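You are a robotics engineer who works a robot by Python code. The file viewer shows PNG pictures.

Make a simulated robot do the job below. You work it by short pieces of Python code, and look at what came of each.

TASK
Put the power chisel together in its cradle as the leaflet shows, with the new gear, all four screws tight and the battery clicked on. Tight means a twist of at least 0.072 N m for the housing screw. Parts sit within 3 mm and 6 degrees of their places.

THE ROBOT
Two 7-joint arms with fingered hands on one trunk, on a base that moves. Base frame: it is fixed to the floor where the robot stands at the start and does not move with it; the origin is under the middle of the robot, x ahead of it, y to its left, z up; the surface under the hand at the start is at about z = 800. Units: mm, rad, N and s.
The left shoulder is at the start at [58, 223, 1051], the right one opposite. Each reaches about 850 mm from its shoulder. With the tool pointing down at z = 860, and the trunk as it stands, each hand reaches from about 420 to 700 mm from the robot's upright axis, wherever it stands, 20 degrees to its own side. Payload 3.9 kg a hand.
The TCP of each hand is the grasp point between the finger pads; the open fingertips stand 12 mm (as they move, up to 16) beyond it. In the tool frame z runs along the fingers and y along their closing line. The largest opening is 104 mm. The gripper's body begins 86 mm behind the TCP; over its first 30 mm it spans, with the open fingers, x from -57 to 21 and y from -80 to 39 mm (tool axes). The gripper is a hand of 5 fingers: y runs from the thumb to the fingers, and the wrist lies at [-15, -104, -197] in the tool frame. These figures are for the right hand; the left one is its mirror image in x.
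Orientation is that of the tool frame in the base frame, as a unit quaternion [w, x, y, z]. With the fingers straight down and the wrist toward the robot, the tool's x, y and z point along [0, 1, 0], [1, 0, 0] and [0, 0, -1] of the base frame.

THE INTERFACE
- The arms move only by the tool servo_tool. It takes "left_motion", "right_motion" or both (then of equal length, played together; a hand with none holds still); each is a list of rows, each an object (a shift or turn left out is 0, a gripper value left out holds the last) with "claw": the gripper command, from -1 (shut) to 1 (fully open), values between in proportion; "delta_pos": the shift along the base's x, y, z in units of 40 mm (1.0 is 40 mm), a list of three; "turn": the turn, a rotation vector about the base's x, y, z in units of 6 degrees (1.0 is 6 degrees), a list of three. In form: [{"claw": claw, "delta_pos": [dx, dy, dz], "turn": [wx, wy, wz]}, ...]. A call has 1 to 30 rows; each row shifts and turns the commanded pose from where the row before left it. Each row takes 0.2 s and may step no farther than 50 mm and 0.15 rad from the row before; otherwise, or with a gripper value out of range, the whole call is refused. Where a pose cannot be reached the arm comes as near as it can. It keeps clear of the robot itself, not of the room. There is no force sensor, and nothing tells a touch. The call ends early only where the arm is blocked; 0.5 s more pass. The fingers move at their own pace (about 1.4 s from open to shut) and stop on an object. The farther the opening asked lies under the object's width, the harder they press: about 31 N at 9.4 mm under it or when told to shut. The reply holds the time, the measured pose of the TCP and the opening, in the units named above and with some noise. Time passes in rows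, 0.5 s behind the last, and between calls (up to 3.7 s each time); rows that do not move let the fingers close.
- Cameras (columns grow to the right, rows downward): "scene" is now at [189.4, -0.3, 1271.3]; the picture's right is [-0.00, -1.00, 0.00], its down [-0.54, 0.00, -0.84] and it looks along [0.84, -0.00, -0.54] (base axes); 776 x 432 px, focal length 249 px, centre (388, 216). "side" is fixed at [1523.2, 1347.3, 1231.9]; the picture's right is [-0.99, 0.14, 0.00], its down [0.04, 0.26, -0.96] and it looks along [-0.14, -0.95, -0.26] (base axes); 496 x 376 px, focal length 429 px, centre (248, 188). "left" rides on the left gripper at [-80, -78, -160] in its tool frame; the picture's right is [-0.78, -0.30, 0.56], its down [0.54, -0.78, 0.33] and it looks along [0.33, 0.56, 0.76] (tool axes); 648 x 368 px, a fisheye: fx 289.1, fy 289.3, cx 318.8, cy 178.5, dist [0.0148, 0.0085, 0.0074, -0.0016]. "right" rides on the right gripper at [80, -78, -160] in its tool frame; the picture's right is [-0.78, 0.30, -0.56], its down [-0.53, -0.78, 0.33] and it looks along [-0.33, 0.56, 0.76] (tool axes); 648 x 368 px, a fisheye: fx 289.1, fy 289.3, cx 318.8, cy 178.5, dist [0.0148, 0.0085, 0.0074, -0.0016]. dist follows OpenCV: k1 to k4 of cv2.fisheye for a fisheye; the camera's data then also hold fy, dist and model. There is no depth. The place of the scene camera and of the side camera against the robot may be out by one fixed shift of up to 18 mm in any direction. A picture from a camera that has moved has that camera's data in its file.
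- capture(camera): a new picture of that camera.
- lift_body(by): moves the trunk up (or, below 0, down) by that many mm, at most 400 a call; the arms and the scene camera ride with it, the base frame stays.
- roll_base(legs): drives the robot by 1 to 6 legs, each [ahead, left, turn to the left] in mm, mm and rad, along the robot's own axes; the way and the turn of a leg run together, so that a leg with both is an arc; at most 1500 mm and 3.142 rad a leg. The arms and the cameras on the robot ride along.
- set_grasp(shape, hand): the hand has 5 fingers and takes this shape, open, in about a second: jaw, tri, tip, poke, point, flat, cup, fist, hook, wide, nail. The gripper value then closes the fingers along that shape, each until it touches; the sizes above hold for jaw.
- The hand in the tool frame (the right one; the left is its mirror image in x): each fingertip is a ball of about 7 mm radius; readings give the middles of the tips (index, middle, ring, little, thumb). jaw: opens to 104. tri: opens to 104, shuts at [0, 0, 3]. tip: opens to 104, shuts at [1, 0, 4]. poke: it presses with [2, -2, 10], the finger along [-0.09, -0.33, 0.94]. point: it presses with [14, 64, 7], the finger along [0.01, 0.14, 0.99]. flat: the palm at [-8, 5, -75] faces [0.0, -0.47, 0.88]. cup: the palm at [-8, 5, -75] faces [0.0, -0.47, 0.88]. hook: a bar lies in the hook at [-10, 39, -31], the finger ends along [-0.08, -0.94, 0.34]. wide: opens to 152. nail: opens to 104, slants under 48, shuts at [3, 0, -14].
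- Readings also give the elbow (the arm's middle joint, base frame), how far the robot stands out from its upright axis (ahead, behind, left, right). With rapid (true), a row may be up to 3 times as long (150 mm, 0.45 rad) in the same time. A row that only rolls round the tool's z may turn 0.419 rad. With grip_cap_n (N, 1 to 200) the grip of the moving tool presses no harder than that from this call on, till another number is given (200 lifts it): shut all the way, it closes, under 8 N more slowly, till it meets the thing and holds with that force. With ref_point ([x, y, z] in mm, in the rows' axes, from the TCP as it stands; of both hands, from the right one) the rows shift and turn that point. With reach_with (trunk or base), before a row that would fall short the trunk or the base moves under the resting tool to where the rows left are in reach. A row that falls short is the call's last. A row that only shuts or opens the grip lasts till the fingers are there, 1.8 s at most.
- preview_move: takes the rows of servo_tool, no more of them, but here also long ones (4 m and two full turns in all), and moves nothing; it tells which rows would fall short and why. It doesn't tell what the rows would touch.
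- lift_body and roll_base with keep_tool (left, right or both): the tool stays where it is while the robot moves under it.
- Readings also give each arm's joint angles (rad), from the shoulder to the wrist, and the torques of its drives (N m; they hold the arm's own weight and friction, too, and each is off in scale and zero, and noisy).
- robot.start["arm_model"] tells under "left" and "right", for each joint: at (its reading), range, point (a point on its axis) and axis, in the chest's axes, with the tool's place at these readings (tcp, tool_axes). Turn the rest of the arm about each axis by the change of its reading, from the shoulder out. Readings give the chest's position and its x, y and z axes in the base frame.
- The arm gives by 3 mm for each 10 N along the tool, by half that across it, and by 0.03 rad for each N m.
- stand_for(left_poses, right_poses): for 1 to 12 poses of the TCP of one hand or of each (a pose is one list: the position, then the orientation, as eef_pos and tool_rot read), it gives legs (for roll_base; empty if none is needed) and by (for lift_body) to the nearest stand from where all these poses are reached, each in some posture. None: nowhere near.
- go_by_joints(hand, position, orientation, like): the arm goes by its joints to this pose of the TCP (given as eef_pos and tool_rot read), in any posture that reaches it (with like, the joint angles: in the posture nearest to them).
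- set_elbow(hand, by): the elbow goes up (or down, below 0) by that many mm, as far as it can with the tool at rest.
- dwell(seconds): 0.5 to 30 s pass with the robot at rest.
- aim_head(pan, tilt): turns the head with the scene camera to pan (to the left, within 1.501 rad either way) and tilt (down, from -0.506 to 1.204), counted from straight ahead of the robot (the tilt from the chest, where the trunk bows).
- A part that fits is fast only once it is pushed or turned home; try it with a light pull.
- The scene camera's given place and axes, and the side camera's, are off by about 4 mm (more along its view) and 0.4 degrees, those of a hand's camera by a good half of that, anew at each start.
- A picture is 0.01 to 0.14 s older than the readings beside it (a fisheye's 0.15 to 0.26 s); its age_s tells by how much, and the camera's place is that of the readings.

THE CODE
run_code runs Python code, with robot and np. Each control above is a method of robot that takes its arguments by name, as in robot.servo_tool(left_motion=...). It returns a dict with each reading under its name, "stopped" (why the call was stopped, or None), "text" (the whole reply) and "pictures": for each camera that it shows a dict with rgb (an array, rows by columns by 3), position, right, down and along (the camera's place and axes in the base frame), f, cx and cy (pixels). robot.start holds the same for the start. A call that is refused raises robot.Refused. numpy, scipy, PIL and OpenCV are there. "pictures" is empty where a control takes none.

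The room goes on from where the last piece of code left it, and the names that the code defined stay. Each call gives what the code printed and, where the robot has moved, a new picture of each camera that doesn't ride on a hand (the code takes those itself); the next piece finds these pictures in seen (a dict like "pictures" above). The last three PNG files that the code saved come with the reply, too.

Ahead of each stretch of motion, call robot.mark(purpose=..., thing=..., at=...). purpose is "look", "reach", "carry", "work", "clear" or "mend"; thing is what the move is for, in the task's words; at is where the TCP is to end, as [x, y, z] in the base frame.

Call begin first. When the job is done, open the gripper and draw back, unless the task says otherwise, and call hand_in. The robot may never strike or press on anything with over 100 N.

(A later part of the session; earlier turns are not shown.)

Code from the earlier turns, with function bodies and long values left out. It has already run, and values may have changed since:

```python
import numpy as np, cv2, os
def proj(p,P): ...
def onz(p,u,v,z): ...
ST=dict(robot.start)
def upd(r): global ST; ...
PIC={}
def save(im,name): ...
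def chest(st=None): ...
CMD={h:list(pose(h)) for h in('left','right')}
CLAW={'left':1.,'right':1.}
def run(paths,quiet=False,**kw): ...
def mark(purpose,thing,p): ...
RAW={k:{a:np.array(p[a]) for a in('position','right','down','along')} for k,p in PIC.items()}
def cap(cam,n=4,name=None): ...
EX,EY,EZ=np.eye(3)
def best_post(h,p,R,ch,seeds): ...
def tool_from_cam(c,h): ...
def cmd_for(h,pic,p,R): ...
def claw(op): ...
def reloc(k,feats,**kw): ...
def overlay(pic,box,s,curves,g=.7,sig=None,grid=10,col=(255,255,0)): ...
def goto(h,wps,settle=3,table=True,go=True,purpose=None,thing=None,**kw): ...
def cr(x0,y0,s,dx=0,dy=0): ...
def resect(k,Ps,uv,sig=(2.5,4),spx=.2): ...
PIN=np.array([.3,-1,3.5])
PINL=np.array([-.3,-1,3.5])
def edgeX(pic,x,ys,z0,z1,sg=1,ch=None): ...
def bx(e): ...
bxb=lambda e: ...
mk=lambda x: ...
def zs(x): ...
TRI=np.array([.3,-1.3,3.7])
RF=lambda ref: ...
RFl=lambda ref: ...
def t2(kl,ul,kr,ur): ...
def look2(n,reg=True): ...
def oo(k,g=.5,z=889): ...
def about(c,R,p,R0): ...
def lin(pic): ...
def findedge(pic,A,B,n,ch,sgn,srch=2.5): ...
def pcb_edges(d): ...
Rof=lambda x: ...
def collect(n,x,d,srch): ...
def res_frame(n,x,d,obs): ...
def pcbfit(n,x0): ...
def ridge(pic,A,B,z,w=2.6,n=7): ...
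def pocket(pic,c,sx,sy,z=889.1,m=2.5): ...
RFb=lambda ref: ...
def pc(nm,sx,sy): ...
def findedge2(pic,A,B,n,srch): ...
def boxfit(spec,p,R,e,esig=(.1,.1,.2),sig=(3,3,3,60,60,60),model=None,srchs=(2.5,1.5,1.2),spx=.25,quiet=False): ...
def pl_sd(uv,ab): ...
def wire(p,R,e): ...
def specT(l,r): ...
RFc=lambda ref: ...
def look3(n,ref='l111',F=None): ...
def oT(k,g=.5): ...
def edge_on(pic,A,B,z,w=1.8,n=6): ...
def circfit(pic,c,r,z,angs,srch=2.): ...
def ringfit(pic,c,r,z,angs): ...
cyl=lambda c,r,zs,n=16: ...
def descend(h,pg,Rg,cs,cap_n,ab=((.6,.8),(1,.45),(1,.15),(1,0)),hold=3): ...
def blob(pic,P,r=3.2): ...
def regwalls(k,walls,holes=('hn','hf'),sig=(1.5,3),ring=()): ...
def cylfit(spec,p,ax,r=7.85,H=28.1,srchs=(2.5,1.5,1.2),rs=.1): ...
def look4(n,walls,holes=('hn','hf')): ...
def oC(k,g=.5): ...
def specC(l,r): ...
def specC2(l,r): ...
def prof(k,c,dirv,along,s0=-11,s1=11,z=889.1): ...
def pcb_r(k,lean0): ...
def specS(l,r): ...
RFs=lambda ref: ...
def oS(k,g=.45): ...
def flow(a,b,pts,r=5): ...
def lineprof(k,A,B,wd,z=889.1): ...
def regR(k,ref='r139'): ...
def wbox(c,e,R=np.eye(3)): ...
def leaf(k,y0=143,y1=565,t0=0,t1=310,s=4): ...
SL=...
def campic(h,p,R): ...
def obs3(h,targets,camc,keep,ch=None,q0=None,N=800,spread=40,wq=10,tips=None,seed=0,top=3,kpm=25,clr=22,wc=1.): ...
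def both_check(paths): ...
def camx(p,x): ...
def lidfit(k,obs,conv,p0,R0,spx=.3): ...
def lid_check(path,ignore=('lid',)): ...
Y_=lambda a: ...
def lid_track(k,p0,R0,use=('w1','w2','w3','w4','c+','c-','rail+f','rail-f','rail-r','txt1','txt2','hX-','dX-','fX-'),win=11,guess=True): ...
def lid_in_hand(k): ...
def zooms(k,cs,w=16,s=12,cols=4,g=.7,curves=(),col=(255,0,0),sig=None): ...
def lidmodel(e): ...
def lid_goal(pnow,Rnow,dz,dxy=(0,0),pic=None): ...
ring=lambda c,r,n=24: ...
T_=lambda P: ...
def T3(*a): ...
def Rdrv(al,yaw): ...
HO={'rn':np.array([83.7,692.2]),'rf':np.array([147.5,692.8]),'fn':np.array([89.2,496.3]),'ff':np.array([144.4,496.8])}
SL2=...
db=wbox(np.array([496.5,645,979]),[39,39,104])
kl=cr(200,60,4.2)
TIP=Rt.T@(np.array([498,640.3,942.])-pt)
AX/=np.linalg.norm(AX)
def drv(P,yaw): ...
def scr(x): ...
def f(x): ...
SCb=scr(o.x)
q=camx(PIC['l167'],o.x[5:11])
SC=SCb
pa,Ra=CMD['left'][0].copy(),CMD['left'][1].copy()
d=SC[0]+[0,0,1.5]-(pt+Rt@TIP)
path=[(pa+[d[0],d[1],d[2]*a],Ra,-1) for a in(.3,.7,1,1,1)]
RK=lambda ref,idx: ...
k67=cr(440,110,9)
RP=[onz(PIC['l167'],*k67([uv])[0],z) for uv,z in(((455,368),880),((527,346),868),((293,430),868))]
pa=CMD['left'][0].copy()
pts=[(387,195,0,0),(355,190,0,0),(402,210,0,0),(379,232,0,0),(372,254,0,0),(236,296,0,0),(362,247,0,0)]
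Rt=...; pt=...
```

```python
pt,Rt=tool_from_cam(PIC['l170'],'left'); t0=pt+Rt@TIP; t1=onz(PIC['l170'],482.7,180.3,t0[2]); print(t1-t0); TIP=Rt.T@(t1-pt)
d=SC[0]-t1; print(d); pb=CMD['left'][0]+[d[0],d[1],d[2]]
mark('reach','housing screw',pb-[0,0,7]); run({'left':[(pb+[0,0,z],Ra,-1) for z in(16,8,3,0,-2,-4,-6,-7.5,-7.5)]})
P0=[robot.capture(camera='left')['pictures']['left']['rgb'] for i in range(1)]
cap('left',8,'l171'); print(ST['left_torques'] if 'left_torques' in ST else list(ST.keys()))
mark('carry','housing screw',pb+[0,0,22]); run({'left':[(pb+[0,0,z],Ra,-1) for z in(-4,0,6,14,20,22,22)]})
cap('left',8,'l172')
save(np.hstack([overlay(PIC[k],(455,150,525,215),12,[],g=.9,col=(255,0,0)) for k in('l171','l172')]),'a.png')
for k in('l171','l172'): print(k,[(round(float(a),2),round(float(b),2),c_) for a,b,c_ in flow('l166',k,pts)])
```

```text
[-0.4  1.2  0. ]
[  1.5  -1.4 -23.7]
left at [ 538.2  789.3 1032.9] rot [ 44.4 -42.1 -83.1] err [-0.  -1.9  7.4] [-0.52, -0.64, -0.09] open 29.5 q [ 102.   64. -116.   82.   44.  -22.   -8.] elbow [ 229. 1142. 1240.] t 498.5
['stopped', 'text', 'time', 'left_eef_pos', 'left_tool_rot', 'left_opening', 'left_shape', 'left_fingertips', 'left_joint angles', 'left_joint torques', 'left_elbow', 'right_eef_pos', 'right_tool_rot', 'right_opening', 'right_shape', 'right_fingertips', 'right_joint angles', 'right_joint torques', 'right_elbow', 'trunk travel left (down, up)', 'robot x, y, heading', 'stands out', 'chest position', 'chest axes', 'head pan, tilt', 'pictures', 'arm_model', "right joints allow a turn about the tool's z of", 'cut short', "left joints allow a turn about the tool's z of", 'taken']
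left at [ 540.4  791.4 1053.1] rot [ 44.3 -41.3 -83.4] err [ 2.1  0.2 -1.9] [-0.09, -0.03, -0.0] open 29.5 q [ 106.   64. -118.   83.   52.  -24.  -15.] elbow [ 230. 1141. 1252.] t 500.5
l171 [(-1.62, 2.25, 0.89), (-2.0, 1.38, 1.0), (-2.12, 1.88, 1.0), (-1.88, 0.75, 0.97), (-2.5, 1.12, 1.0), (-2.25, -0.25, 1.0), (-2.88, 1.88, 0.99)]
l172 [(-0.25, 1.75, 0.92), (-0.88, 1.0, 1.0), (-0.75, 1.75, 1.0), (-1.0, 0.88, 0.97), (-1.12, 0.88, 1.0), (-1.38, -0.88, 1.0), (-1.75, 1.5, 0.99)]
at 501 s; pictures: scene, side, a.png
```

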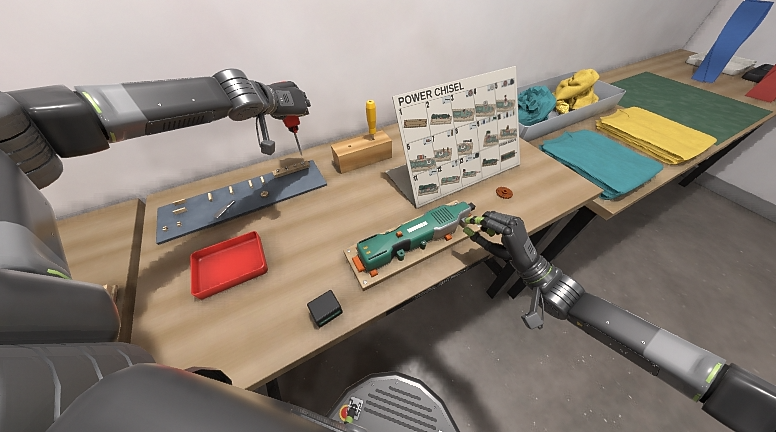

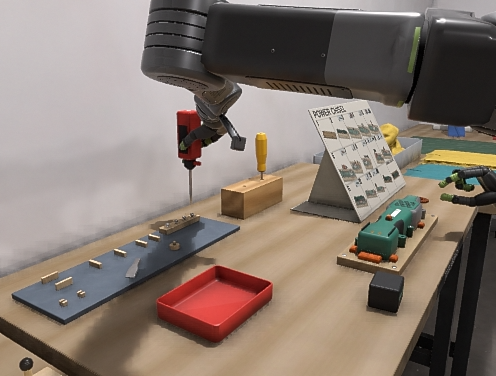

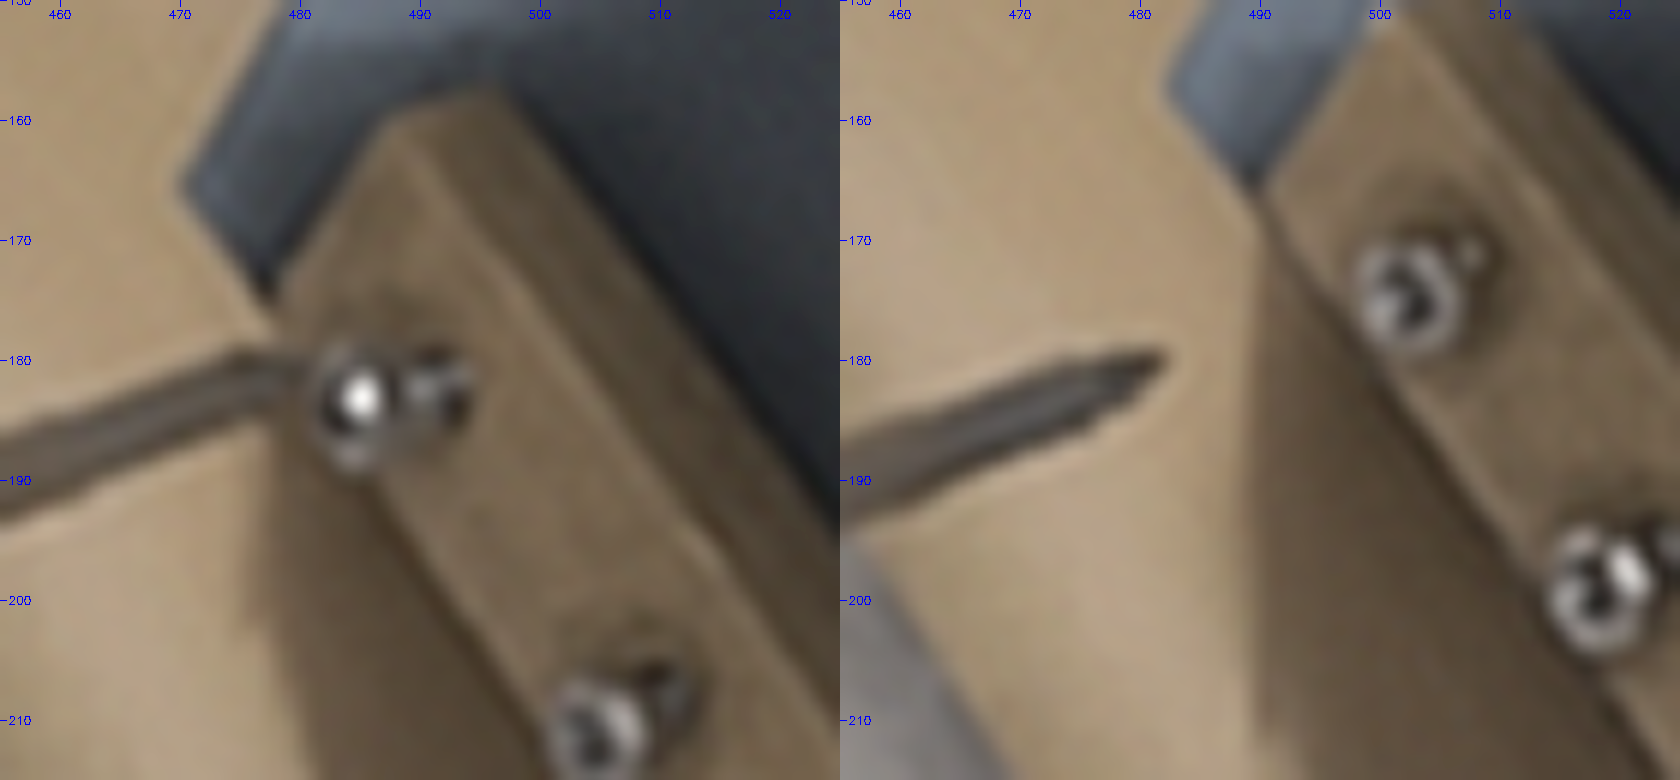

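```python
def drv_update(k,tip_px,root_px):
    global TIP,AX
    pt,Rt=tool_from_cam(PIC[k],'left'); t0=pt+Rt@TIP; r0=t0+Rt@AX*83; t1=onz(PIC[k],*tip_px,t0[2]); r1=onz(PIC[k],*root_px,r0[2]); print('tip moved',t1-t0,'root',r1-r0)
    TIP=Rt.T@(t1-pt); AX=Rt.T@(r1-t1); AX/=np.linalg.norm(AX)
root166=np.array(kl([(853,622)])[0]); drv_update('l172',(482.2,180.0),root166+[-.5,1.7]); print(TIP,AX)
hole=np.array([497,644.3,928.7]); off=np.array([2.1,-1.2,0.3])
pa,Ra=drv(hole+[0,0,8],0); pa=pa-off; p0=CMD['left'][0]
path=goto('left',[(p0+[-6,-15,40],None,None),(pa+[4,45,14],Ra,None),(pa,Ra,None,24)],settle=4,purpose='carry',thing='powered screwdriver')
cap('left',6,'l173')
pt,Rt=tool_from_cam(PIC['l173'],'left')
save(overlay(PIC['l173'],(440,150,520,210),14,[hole,pt+Rt@TIP,np.linspace(pt+Rt@TIP,pt+Rt@TIP-[0,0,8],9)],g=.9,col=(255,0,0)),'a.png')
```

```text
tip moved [ 0.3 -0.6  0. ] root [-0.7 -0.9  0. ]
[-114.1    3.4   89.3] [ 0.8 -0.  -0.6]
left 12 rows; ik err 0.0 q [ 104.   43. -114.   75.   49.  -35.   -3.] {'tools': (-8.0, 0, 5)}
left at [ 490.2  644.6 1081. ] rot [ 43.7 -40.9 -83.6] err [ 0.7  0.7 -0.2] [0.05, -0.06, -0.07] open 29.8 q [ 105.   43. -115.   75.   50.  -34.   -3.] elbow [ 235. 1023. 1271.] t 503.8
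at 504 s; pictures: scene, side, a.png
```

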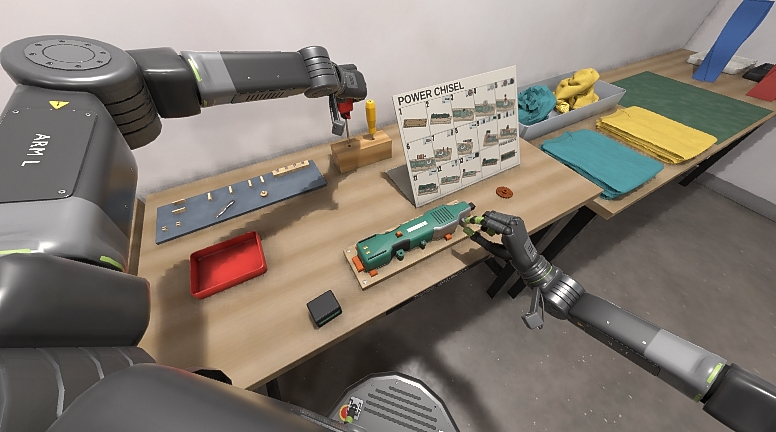

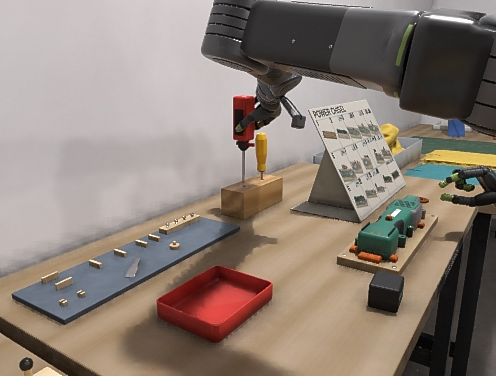

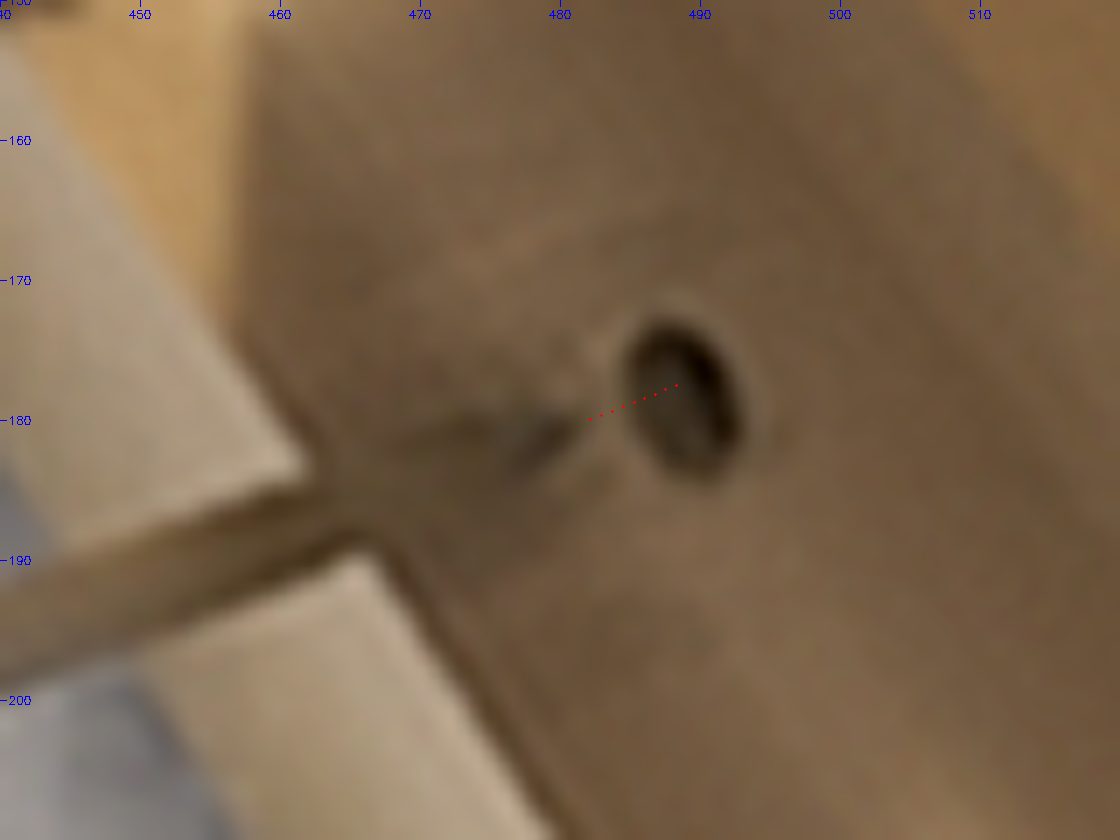

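```python
pa=CMD['left'][0]+[0,.8,0]
mark('carry','powered screwdriver',pa-[0,0,69.5]); run({'left':[(pa-[0,0,z],Ra,-1) for z in(4,10,20,36,52,63,68,69.5,69.5)]})
cap('left',4,'l174'); print([(round(float(a),2),round(float(b),2),c_) for a,b,c_ in flow('l166','l174',pts)])
save(overlay(PIC['l174'],(200,60,560,330),4.2,db,g=.8),'a.png')
```

```text
left at [ 490.5  644.5 1009.4] rot [ 43.6 -40.8 -83.7] err [ 0.9 -0.1 -2.3] [0.01, 0.03, -0.09] open 29.8 q [  98.   43. -114.   74.   38.  -31.    8.] elbow [ 240. 1020. 1235.] t 505.9
[(-0.38, 0.5, 0.95), (-0.5, 0.62, 1.0), (-0.38, 0.88, 0.99), (-0.62, 0.88, 0.99), (-0.38, 0.25, 1.0), (-0.5, -0.25, 1.0), (-0.25, 0.5, 0.99)]
at 506 s; pictures: scene, side, a.png
```

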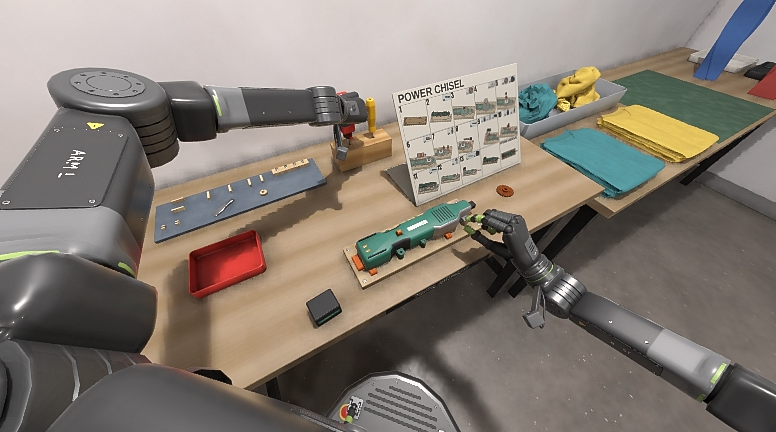

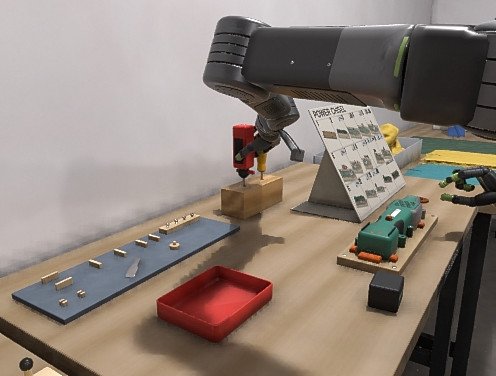

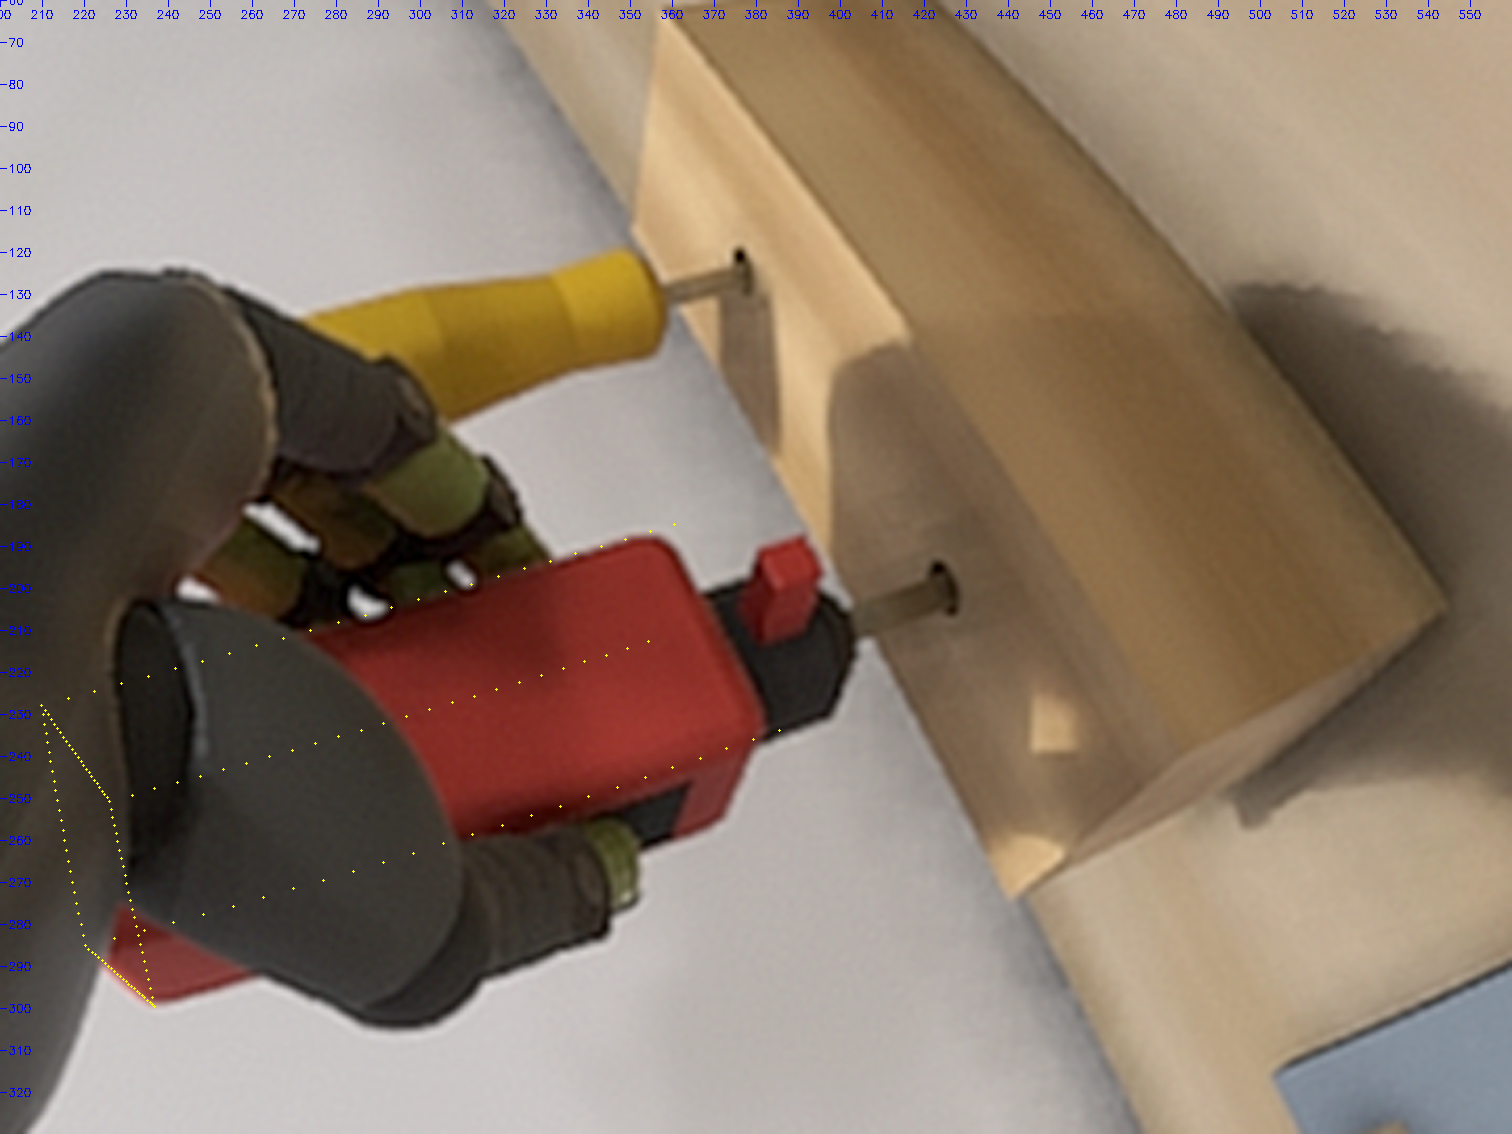

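```python
print(PIN,PINL,TRI)
ch=chest()
for nm,P,al,ys in(('rn',[*HO['rn'],915],20,(0,10,-10)),('rn',[*HO['rn'],915],10,(0,10)),('fn',[*HO['fn'],915],20,(0,10)),('rf',[*HO['rf'],915],-5,(0,-10)),('ff',[*HO['ff'],915],-5,(0,-10)),('s0',SC[0],20,(0,20,35,60)),('s3',SC[3],-5,(20,35,60,90))):
    for y in ys:
        s,q=best_post('left',P,Rdrv(al,y),ch,SL2[:3]+SL[:2])[:2]; print(nm,al,y,round(float(s)),None if q is None else np.degrees(q).round())
```

```text
[ 0.3 -1.   3.5] [-0.3 -1.   3.5] [ 0.3 -1.3  3.7]
rn 20 0 13 [ 36.  34. -54. 131.  22. -88.  16.]
rn 20 10 14 [ 40.  32. -59. 130.  17. -95.  27.]
rn 20 -10 14 [ 33.  35. -49. 130.  28. -82.   4.]
rn 10 0 16 [ 34.  35. -47. 128.  33. -84.  15.]
rn 10 10 15 [ 37.  34. -51. 129.  27. -89.  27.]
fn 20 0 37 [ 77.  14. -91.  88.  39. -64.  34.]
fn 20 10 34 [ 77.  11. -90.  87.  36. -72.  44.]
rf -5 0 31 [ 35.  40. -36. 113.  59. -75.   3.]
rf -5 -10 35 [ 35.  38. -34. 109.  65. -77. -10.]
ff -5 0 44 [ 79.  21. -89.  73.  79. -46.  10.]
ff -5 -10 42 [ 83.  19. -95.  67.  96. -44.  -9.]
s0 20 0 10 [ 64.  44. -51.  35.  91. -53. -76.]
s0 20 20 24 [  90.   48. -121.   49.  117.  -24.  -38.]
s0 20 35 28 [ 59.  45. -52.  53.  50. -49. -10.]
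s0 20 60 25 [  89.   41. -119.   50.   66.  -44.   40.]
s3 -5 20 -99 None
s3 -5 35 9 [ 62.  51. -49.  34.  93. -57. -39.]
s3 -5 60 30 [ 77.  61. -93.  55.  91. -36.  12.]
s3 -5 90 37 [ 77.  60. -92.  62.  58. -49.  66.]
at 506 s; pictures: none, as the robot has not moved
```

```python
pa,Ra=CMD['left'][0].copy(),CMD['left'][1].copy(); PUT=(pa.copy(),Ra.copy())
mark('clear','powered screwdriver',pa-Ra[:,2]*60)
run({'left':[(pa,Ra,claw(62))]+[(pa-Ra[:,2]*d+[0,y,0],Ra,claw(o_)) for d,y,o_ in((6,0,68),(28,0,76),(55,4,88),(68,22,100))]})
upd(robot.set_grasp(shape='tip',hand='left')); CLAW['left']=1.
def pinch(P,R): return np.array(P,float)-R@PINL
Rs=Rdrv(20,45); ph=pinch(SC[0]+[0,0,22],Rs)-off
path=goto('left',[([470,745,1010],Rdrv(42,20),claw(60)),(ph+[-8,-4,35],Rs,claw(28)),(ph,Rs,claw(22),18)],settle=4,purpose='reach',thing='housing screw')
cap('left',8,'l175'); print(ST['left_fingertips'])
pt,Rt=tool_from_cam(PIC['l175'],'left')
save(overlay(PIC['l175'],(280,160,420,300),8,[SC,pt+np.array(ST['left_fingertips'])[[0,4]]@Rt.T],g=.9,col=(255,0,0)),'a.png')
```

```text
left at [ 436.   665.4 1049.7] rot [ 43.9 -40.9 -83.9] err [ 1.5  0.1 -1.9] [0.2, -0.17, -0.28] open 98.0 q [ 103.   49. -114.   92.   36.  -42.   11.] elbow [ 243. 1060. 1254.] t 508.6
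left 16 rows; ik err 0.0 q [  88.   48. -109.   56.   67.  -40.   21.] {'wall': (58.0, 0, 11), 'block': (50.0, 2, 11), 'tools': (10.0, 0, 2), 'table': (43.0, 0, 11)}
left at [543.2 794.1 913.5] rot [ 19.   -7.9 -44.5] err [-0.5 -0.4 -0.3] [0.01, -0.07, 0.0] open 19.6 q [  88.   48. -109.   57.   67.  -40.   21.] elbow [ 238. 1050. 1196.] t 513.1
[[0.0, 17.0, 4.7], [8.7, -4.3, -46.8], [25.4, -7.1, -55.6], [36.4, -7.9, -61.1], [-0.5, -19.3, 2.7]]
at 513 s; pictures: scene, side, a.png
```

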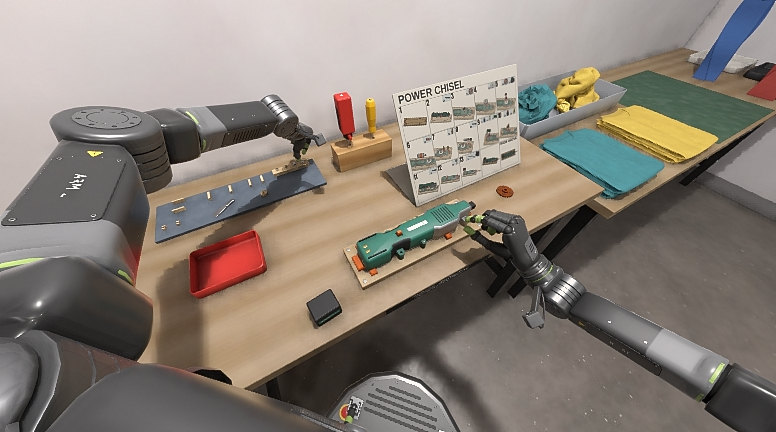

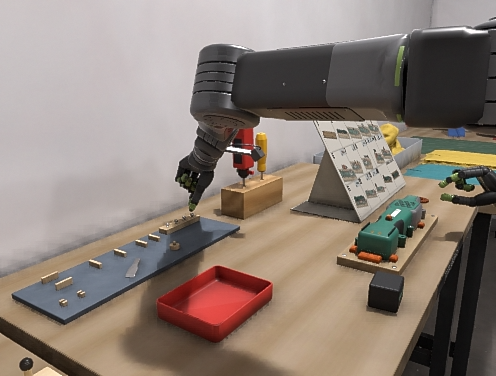

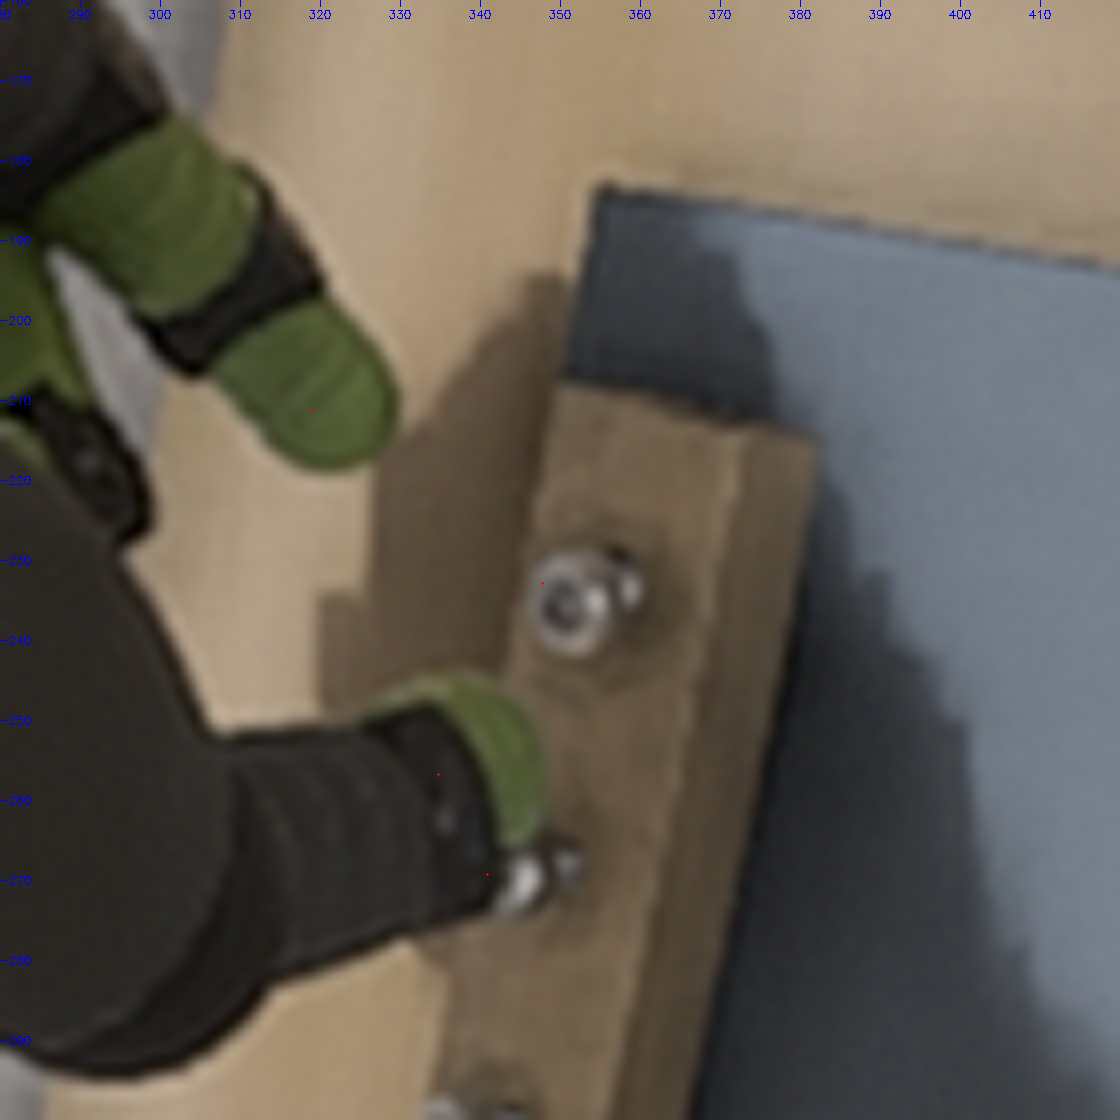

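```python
k75=cr(280,160,8); print(np.round(RP,1))
resect('l175',RP,k75([(740,428),(822,447),(596,184)]),sig=(2,3),spx=.5)
print('s0',onz(PIC['l175'],*k75([(566,605)])[0],888.7),'base',onz(PIC['l175'],*k75([(622,584)])[0],881),SC[0], 's1 base',onz(PIC['l175'],*k75([(562,863)])[0],881))
pt,Rt=tool_from_cam(PIC['l175'],'left'); ft=np.array(ST['left_fingertips'])[[0,4]]
def ball(pic,c,r,n=40):
    v=c-pic['position']; v/=np.linalg.norm(v); a=np.cross(v,[0,0,1.]); a/=np.linalg.norm(a); b=np.cross(v,a)
    return np.array([c+r*(a*np.cos(t)+b*np.sin(t)) for t in np.linspace(0,2*np.pi,n,endpoint=False)])
save(overlay(PIC['l175'],(300,190,370,275),14,[SC]+[ball(PIC['l175'],pt+Rt@f_,7) for f_ in ft],g=.8,col=(255,0,0)),'a.png')
```

```text
[[534.5 778.2 880. ]
 [535.2 778.2 868. ]
 [570.9 759.5 868. ]]
resect [ 0.7  0.6  0.2  0.  -0.5  0.5] [[0.2, 0.4], [-0.1, -1.5], [-0.1, 0.2]]
s0 [543.3 796.4 888.7] base [544.3 794.7 881. ] [545.8 794.6 888.7] s1 base [544.7 822.1 881. ]
at 513 s; pictures: a.png
```

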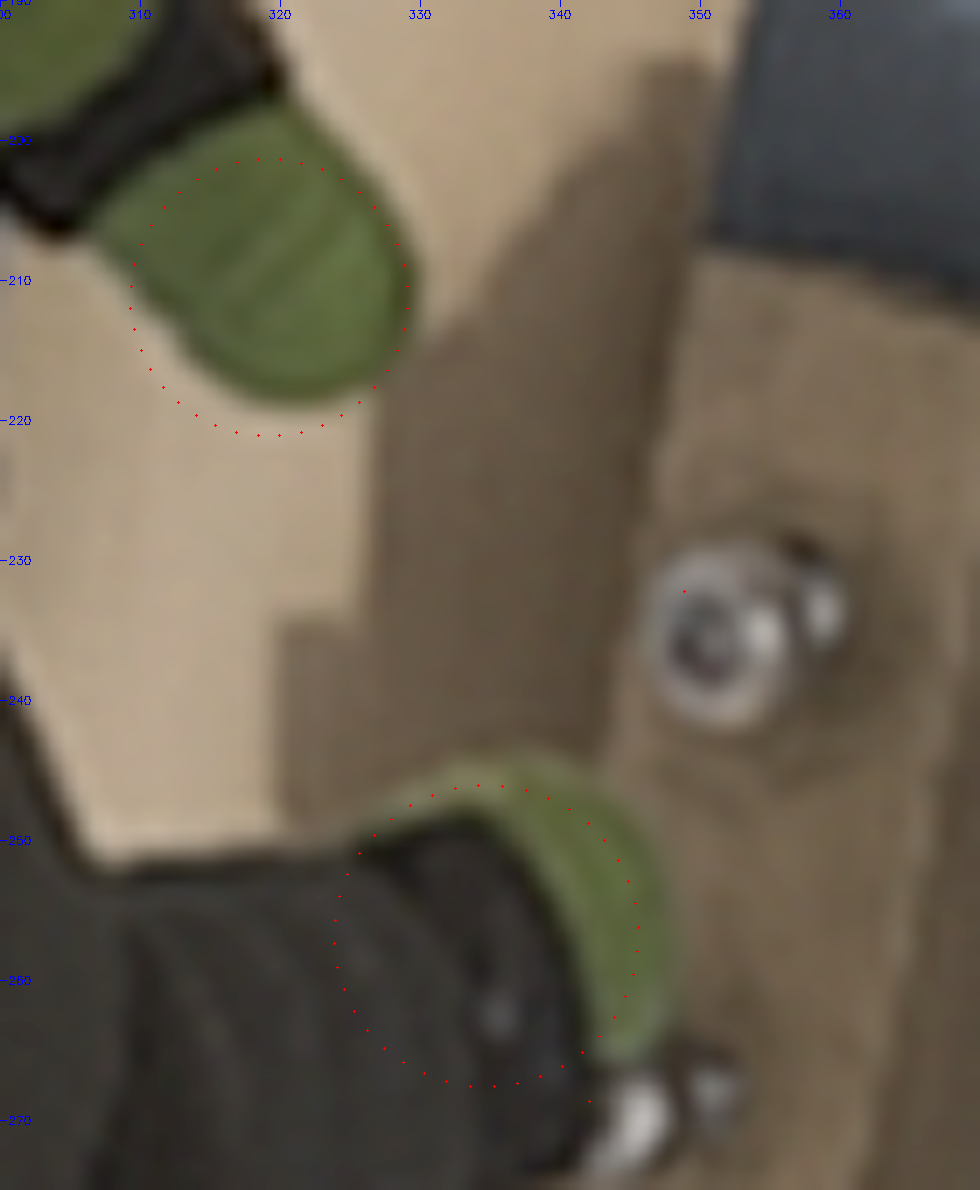

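```python
PINV=np.array([-1.8,-.5,3.8])
pg,Rg_=cmd_for('left',PIC['l175'],np.array([545,794.3,888.0])-Rs@PINV,Rs)
mark('reach','housing screw',pg)
descend('left',pg,Rg_,(21,20,19,18),6,ab=((.7,.7),(1,.35),(1,.1),(1,0)),hold=0) if False else None
p0=CMD['left'][0].copy()
run({'left':[(np.r_[p0[:2]+(pg[:2]-p0[:2])*a,pg[2]+(p0[2]-pg[2])*b],Rg_,claw(o_)) for (a,b),o_ in zip(((.7,.7),(1,.35),(1,.1),(1,0),(1,0)),(22,20,18,18,18))]},grip_cap_n=6)
cap('left',6,'l176')
save(overlay(PIC['l176'],(300,195,370,275),14,[],g=.8,col=(255,0,0)),'a.png')
```

```text
left at [543.3 794.  893.9] rot [ 19.   -7.9 -44.4] err [-0.2 -0.7  0.7] [0.02, -0.17, 0.13] open 17.4 q [  86.   47. -109.   55.   66.  -38.   22.] elbow [ 242. 1045. 1188.] t 514.2
at 514 s; pictures: scene, side, a.png
```

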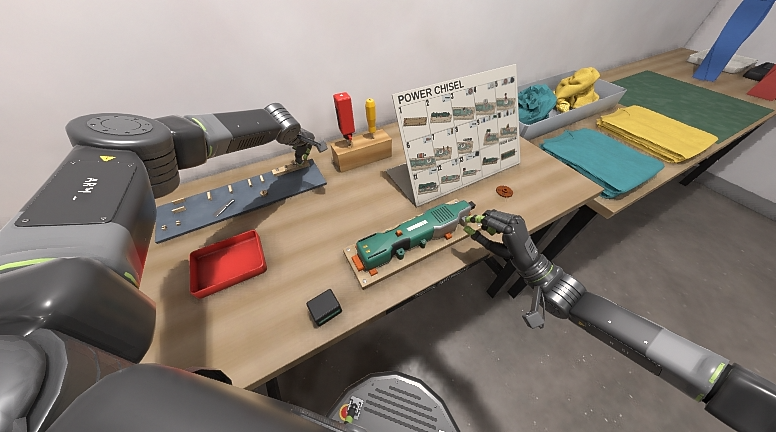

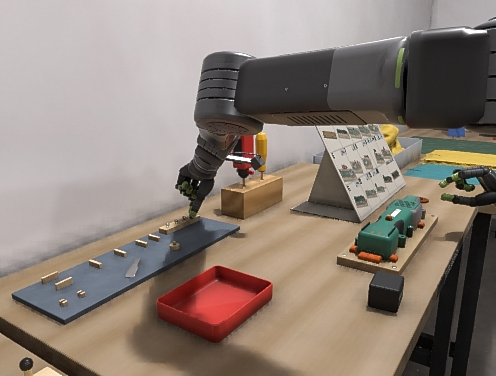

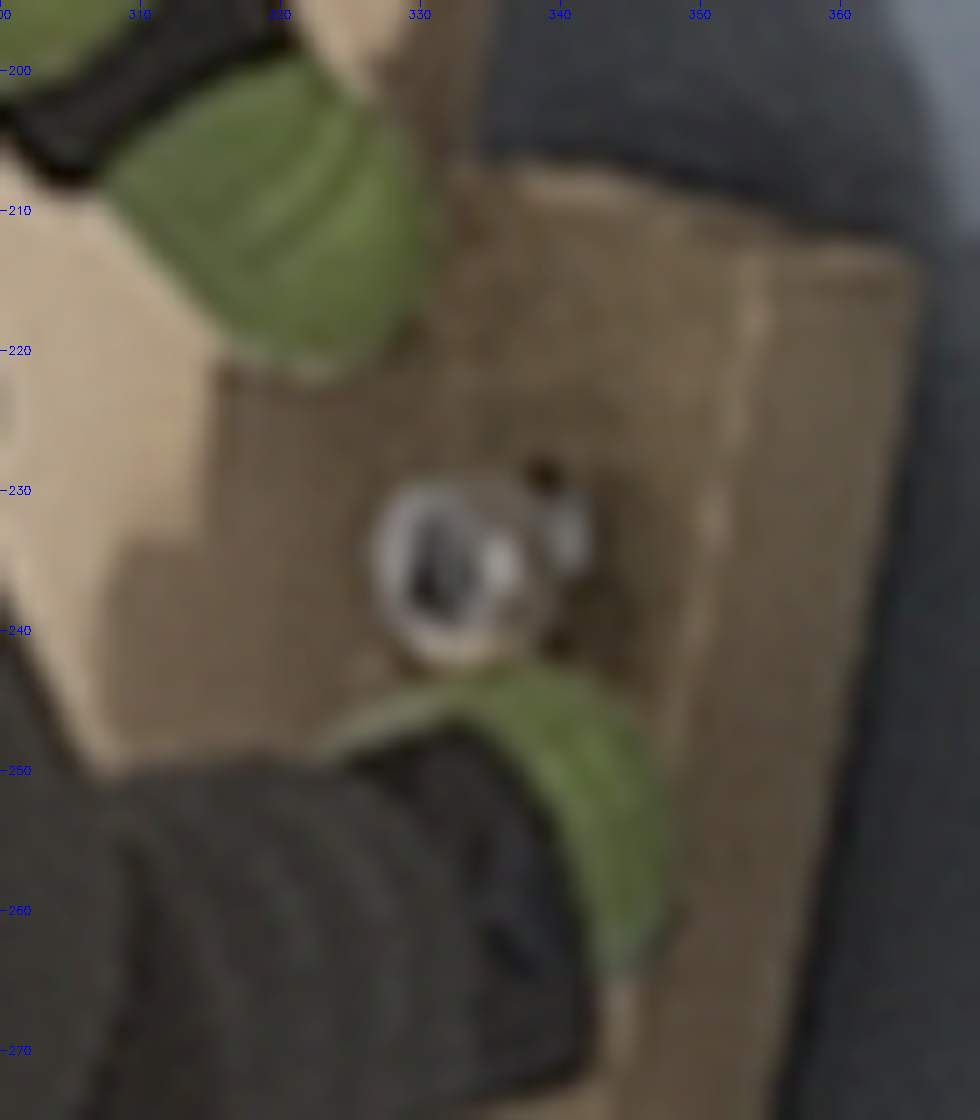

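```python
RP[0]=onz(PIC['l175'],*k75([(740,428)])[0],881); RP[1]=np.r_[RP[0][:2],868]; print(RP[0],onz(PIC['l175'],*k75([(822,447)])[0],868))
P1=onz(PIC['l175'],*k75([(622,584)])[0],881)
im=overlay(PIC['l176'],(300,150,420,330),6,[np.array(RP),SC,P1],g=.8,col=(255,0,0)); save(im,'a.png')
fs=[(PIC['l175'],P,EY,EX,7) for P in RP+[P1,onz(PIC['l175'],*k75([(562,385)])[0],881)]]
reloc('l176',fs,sig=(1.5,2.5)); pt,Rt=tool_from_cam(PIC['l176'],'left'); print(pt+Rt@PINV, onz(PIC['l176'],331.5,235.5,888.7))
```

```text
[533.8 777.9 881. ] [534.9 779.2 868. ]
localize 2 of 5 med 0.11 max 0.12 shift [-0.3  0.6  1. ] mrad [-0.3 -0.8  0.5]
[544.6 793.8 891.1] [543.3 796.4 888.7]
at 514 s; pictures: a.png
```

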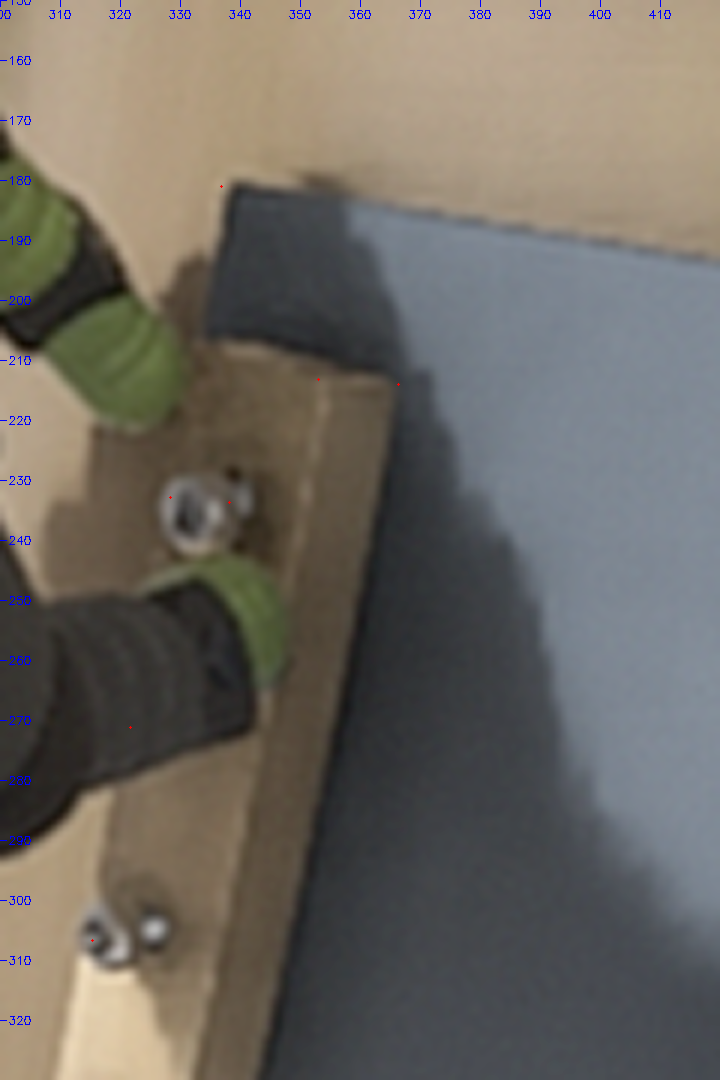

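```python
pg=pg+[0.2,0.2,-3.2]
run({'left':[(pg+[0,0,1],Rg_,claw(17)),(pg,Rg_,claw(16)),(pg,Rg_,claw(16))]})
cap('left',6,'l177')
run({'left':[(pg,Rg_,-1)]*3}); print(ST['left_fingertips'])
cap('left',6,'l178')
save(np.hstack([overlay(PIC[k],(300,195,370,275),12,[],g=.8,col=(255,0,0)) for k in('l177','l178')]),'a.png')
```

```text
left at [542.7 794.6 893.1] rot [ 19.   -7.8 -44.4] err [-0.9 -0.3  3.1] [0.11, -0.09, 0.15] open 16.3 q [  86.   47. -109.   55.   66.  -38.   22.] elbow [ 241. 1042. 1188.] t 515.3
left at [543.9 794.9 895.1] rot [ 19.   -7.8 -44.3] err [0.2 0.  5.1] [0.09, -0.11, 0.27] open 6.8 q [  86.   47. -109.   55.   66.  -38.   22.] elbow [ 241. 1042. 1188.] t 516.7
[[0.0, 14.9, 5.0], [8.8, -4.4, -48.1], [24.5, -6.5, -56.8], [35.8, -8.2, -63.1], [0.3, -13.7, 3.6]]
at 517 s; pictures: scene, side, a.png
```

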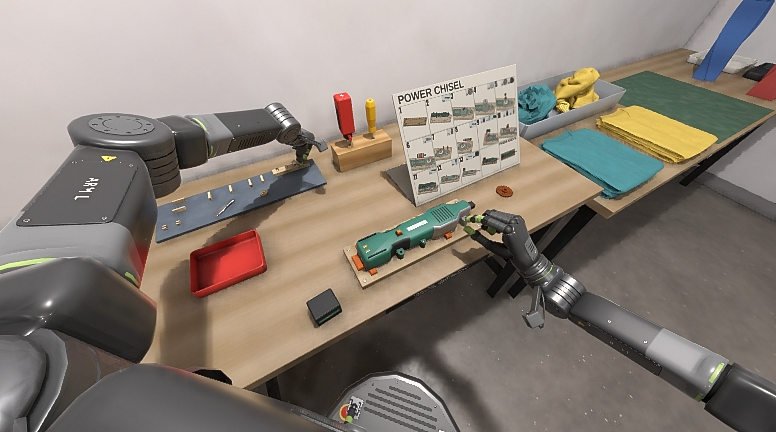

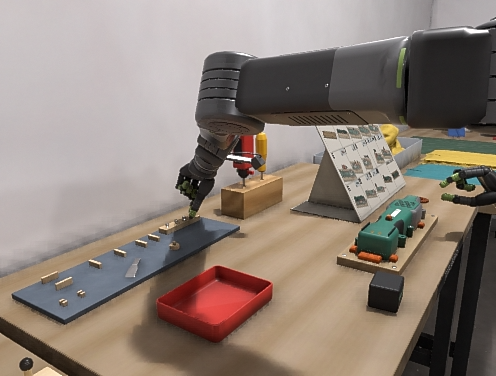

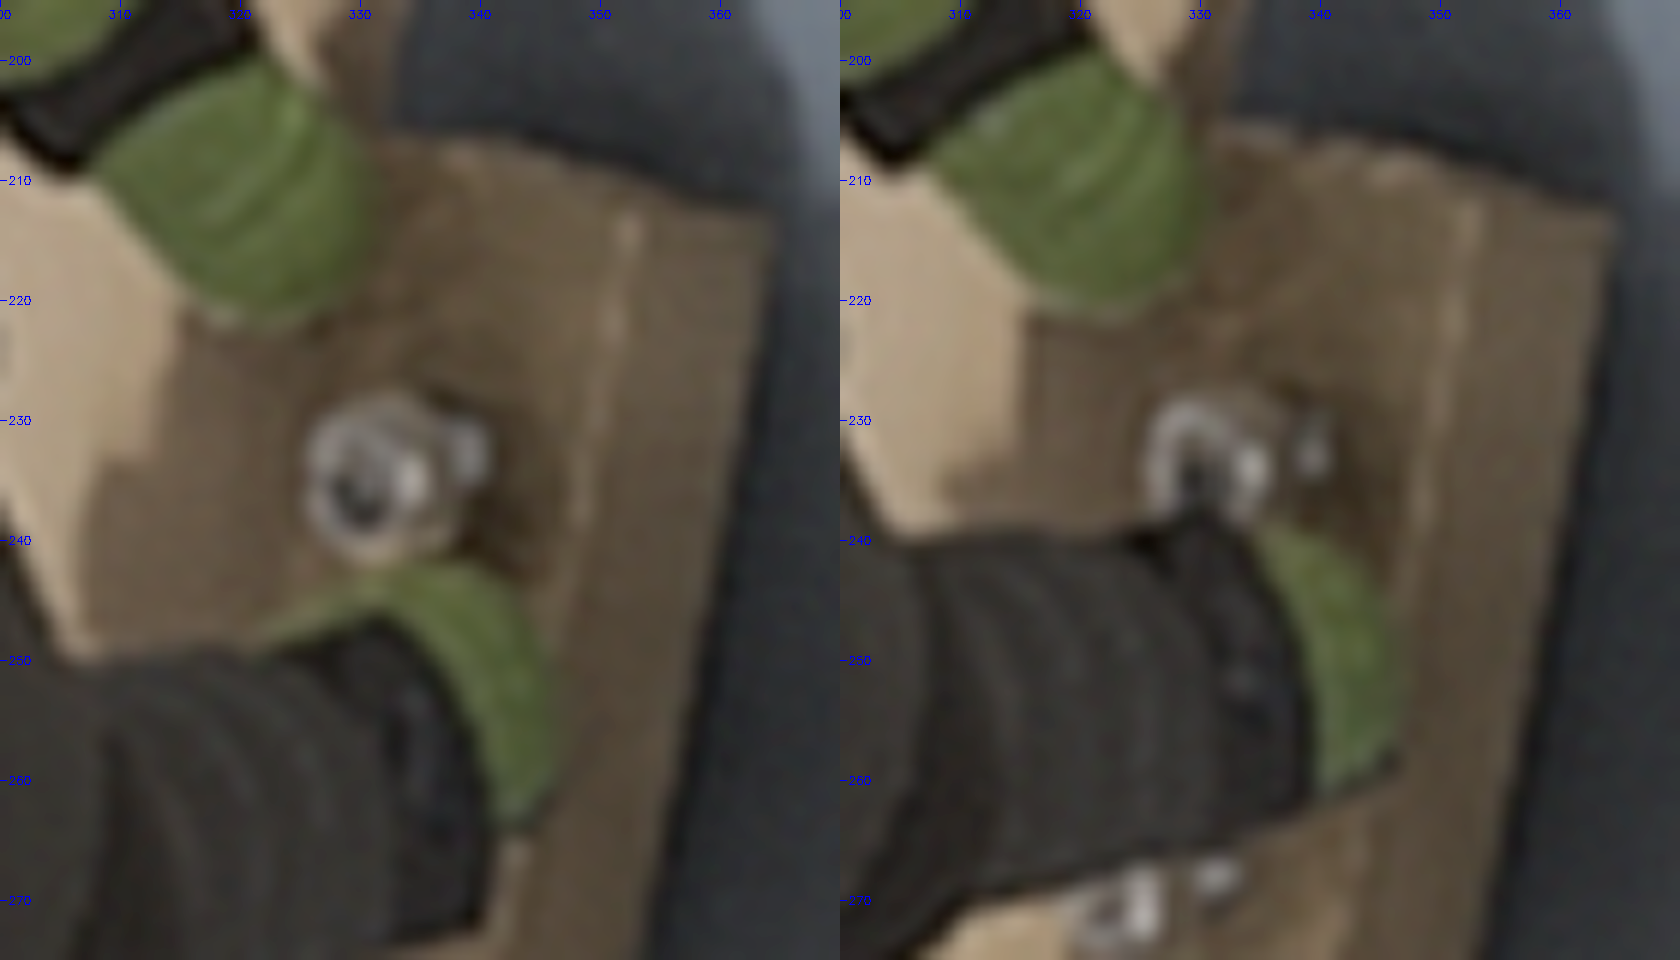

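```python
pg=pg+[0,0,3.8]
run({'left':[(pg-[0,0,1],Rg_,-1)]+[(pg,Rg_,-1)]*4}); print(ST['left_fingertips'])
cap('left',6,'l179')
save(np.hstack([overlay(PIC[k],(300,195,370,275),12,[],g=.8,col=(255,0,0)) for k in('l178','l179')]),'a.png')
```

```text
left at [544.1 795.4 893.9] rot [ 19.1  -8.  -44.4] err [0.5 0.5 0.1] [0.1, -0.25, 0.13] open 4.5 q [  86.   47. -109.   55.   66.  -38.   22.] elbow [ 240. 1046. 1190.] t 517.8
[[-1.2, 9.8, 4.3], [8.6, -2.6, -58.0], [24.3, -6.5, -63.7], [36.4, -6.5, -69.5], [0.9, -6.1, 2.6]]
at 518 s; pictures: scene, side, a.png
```

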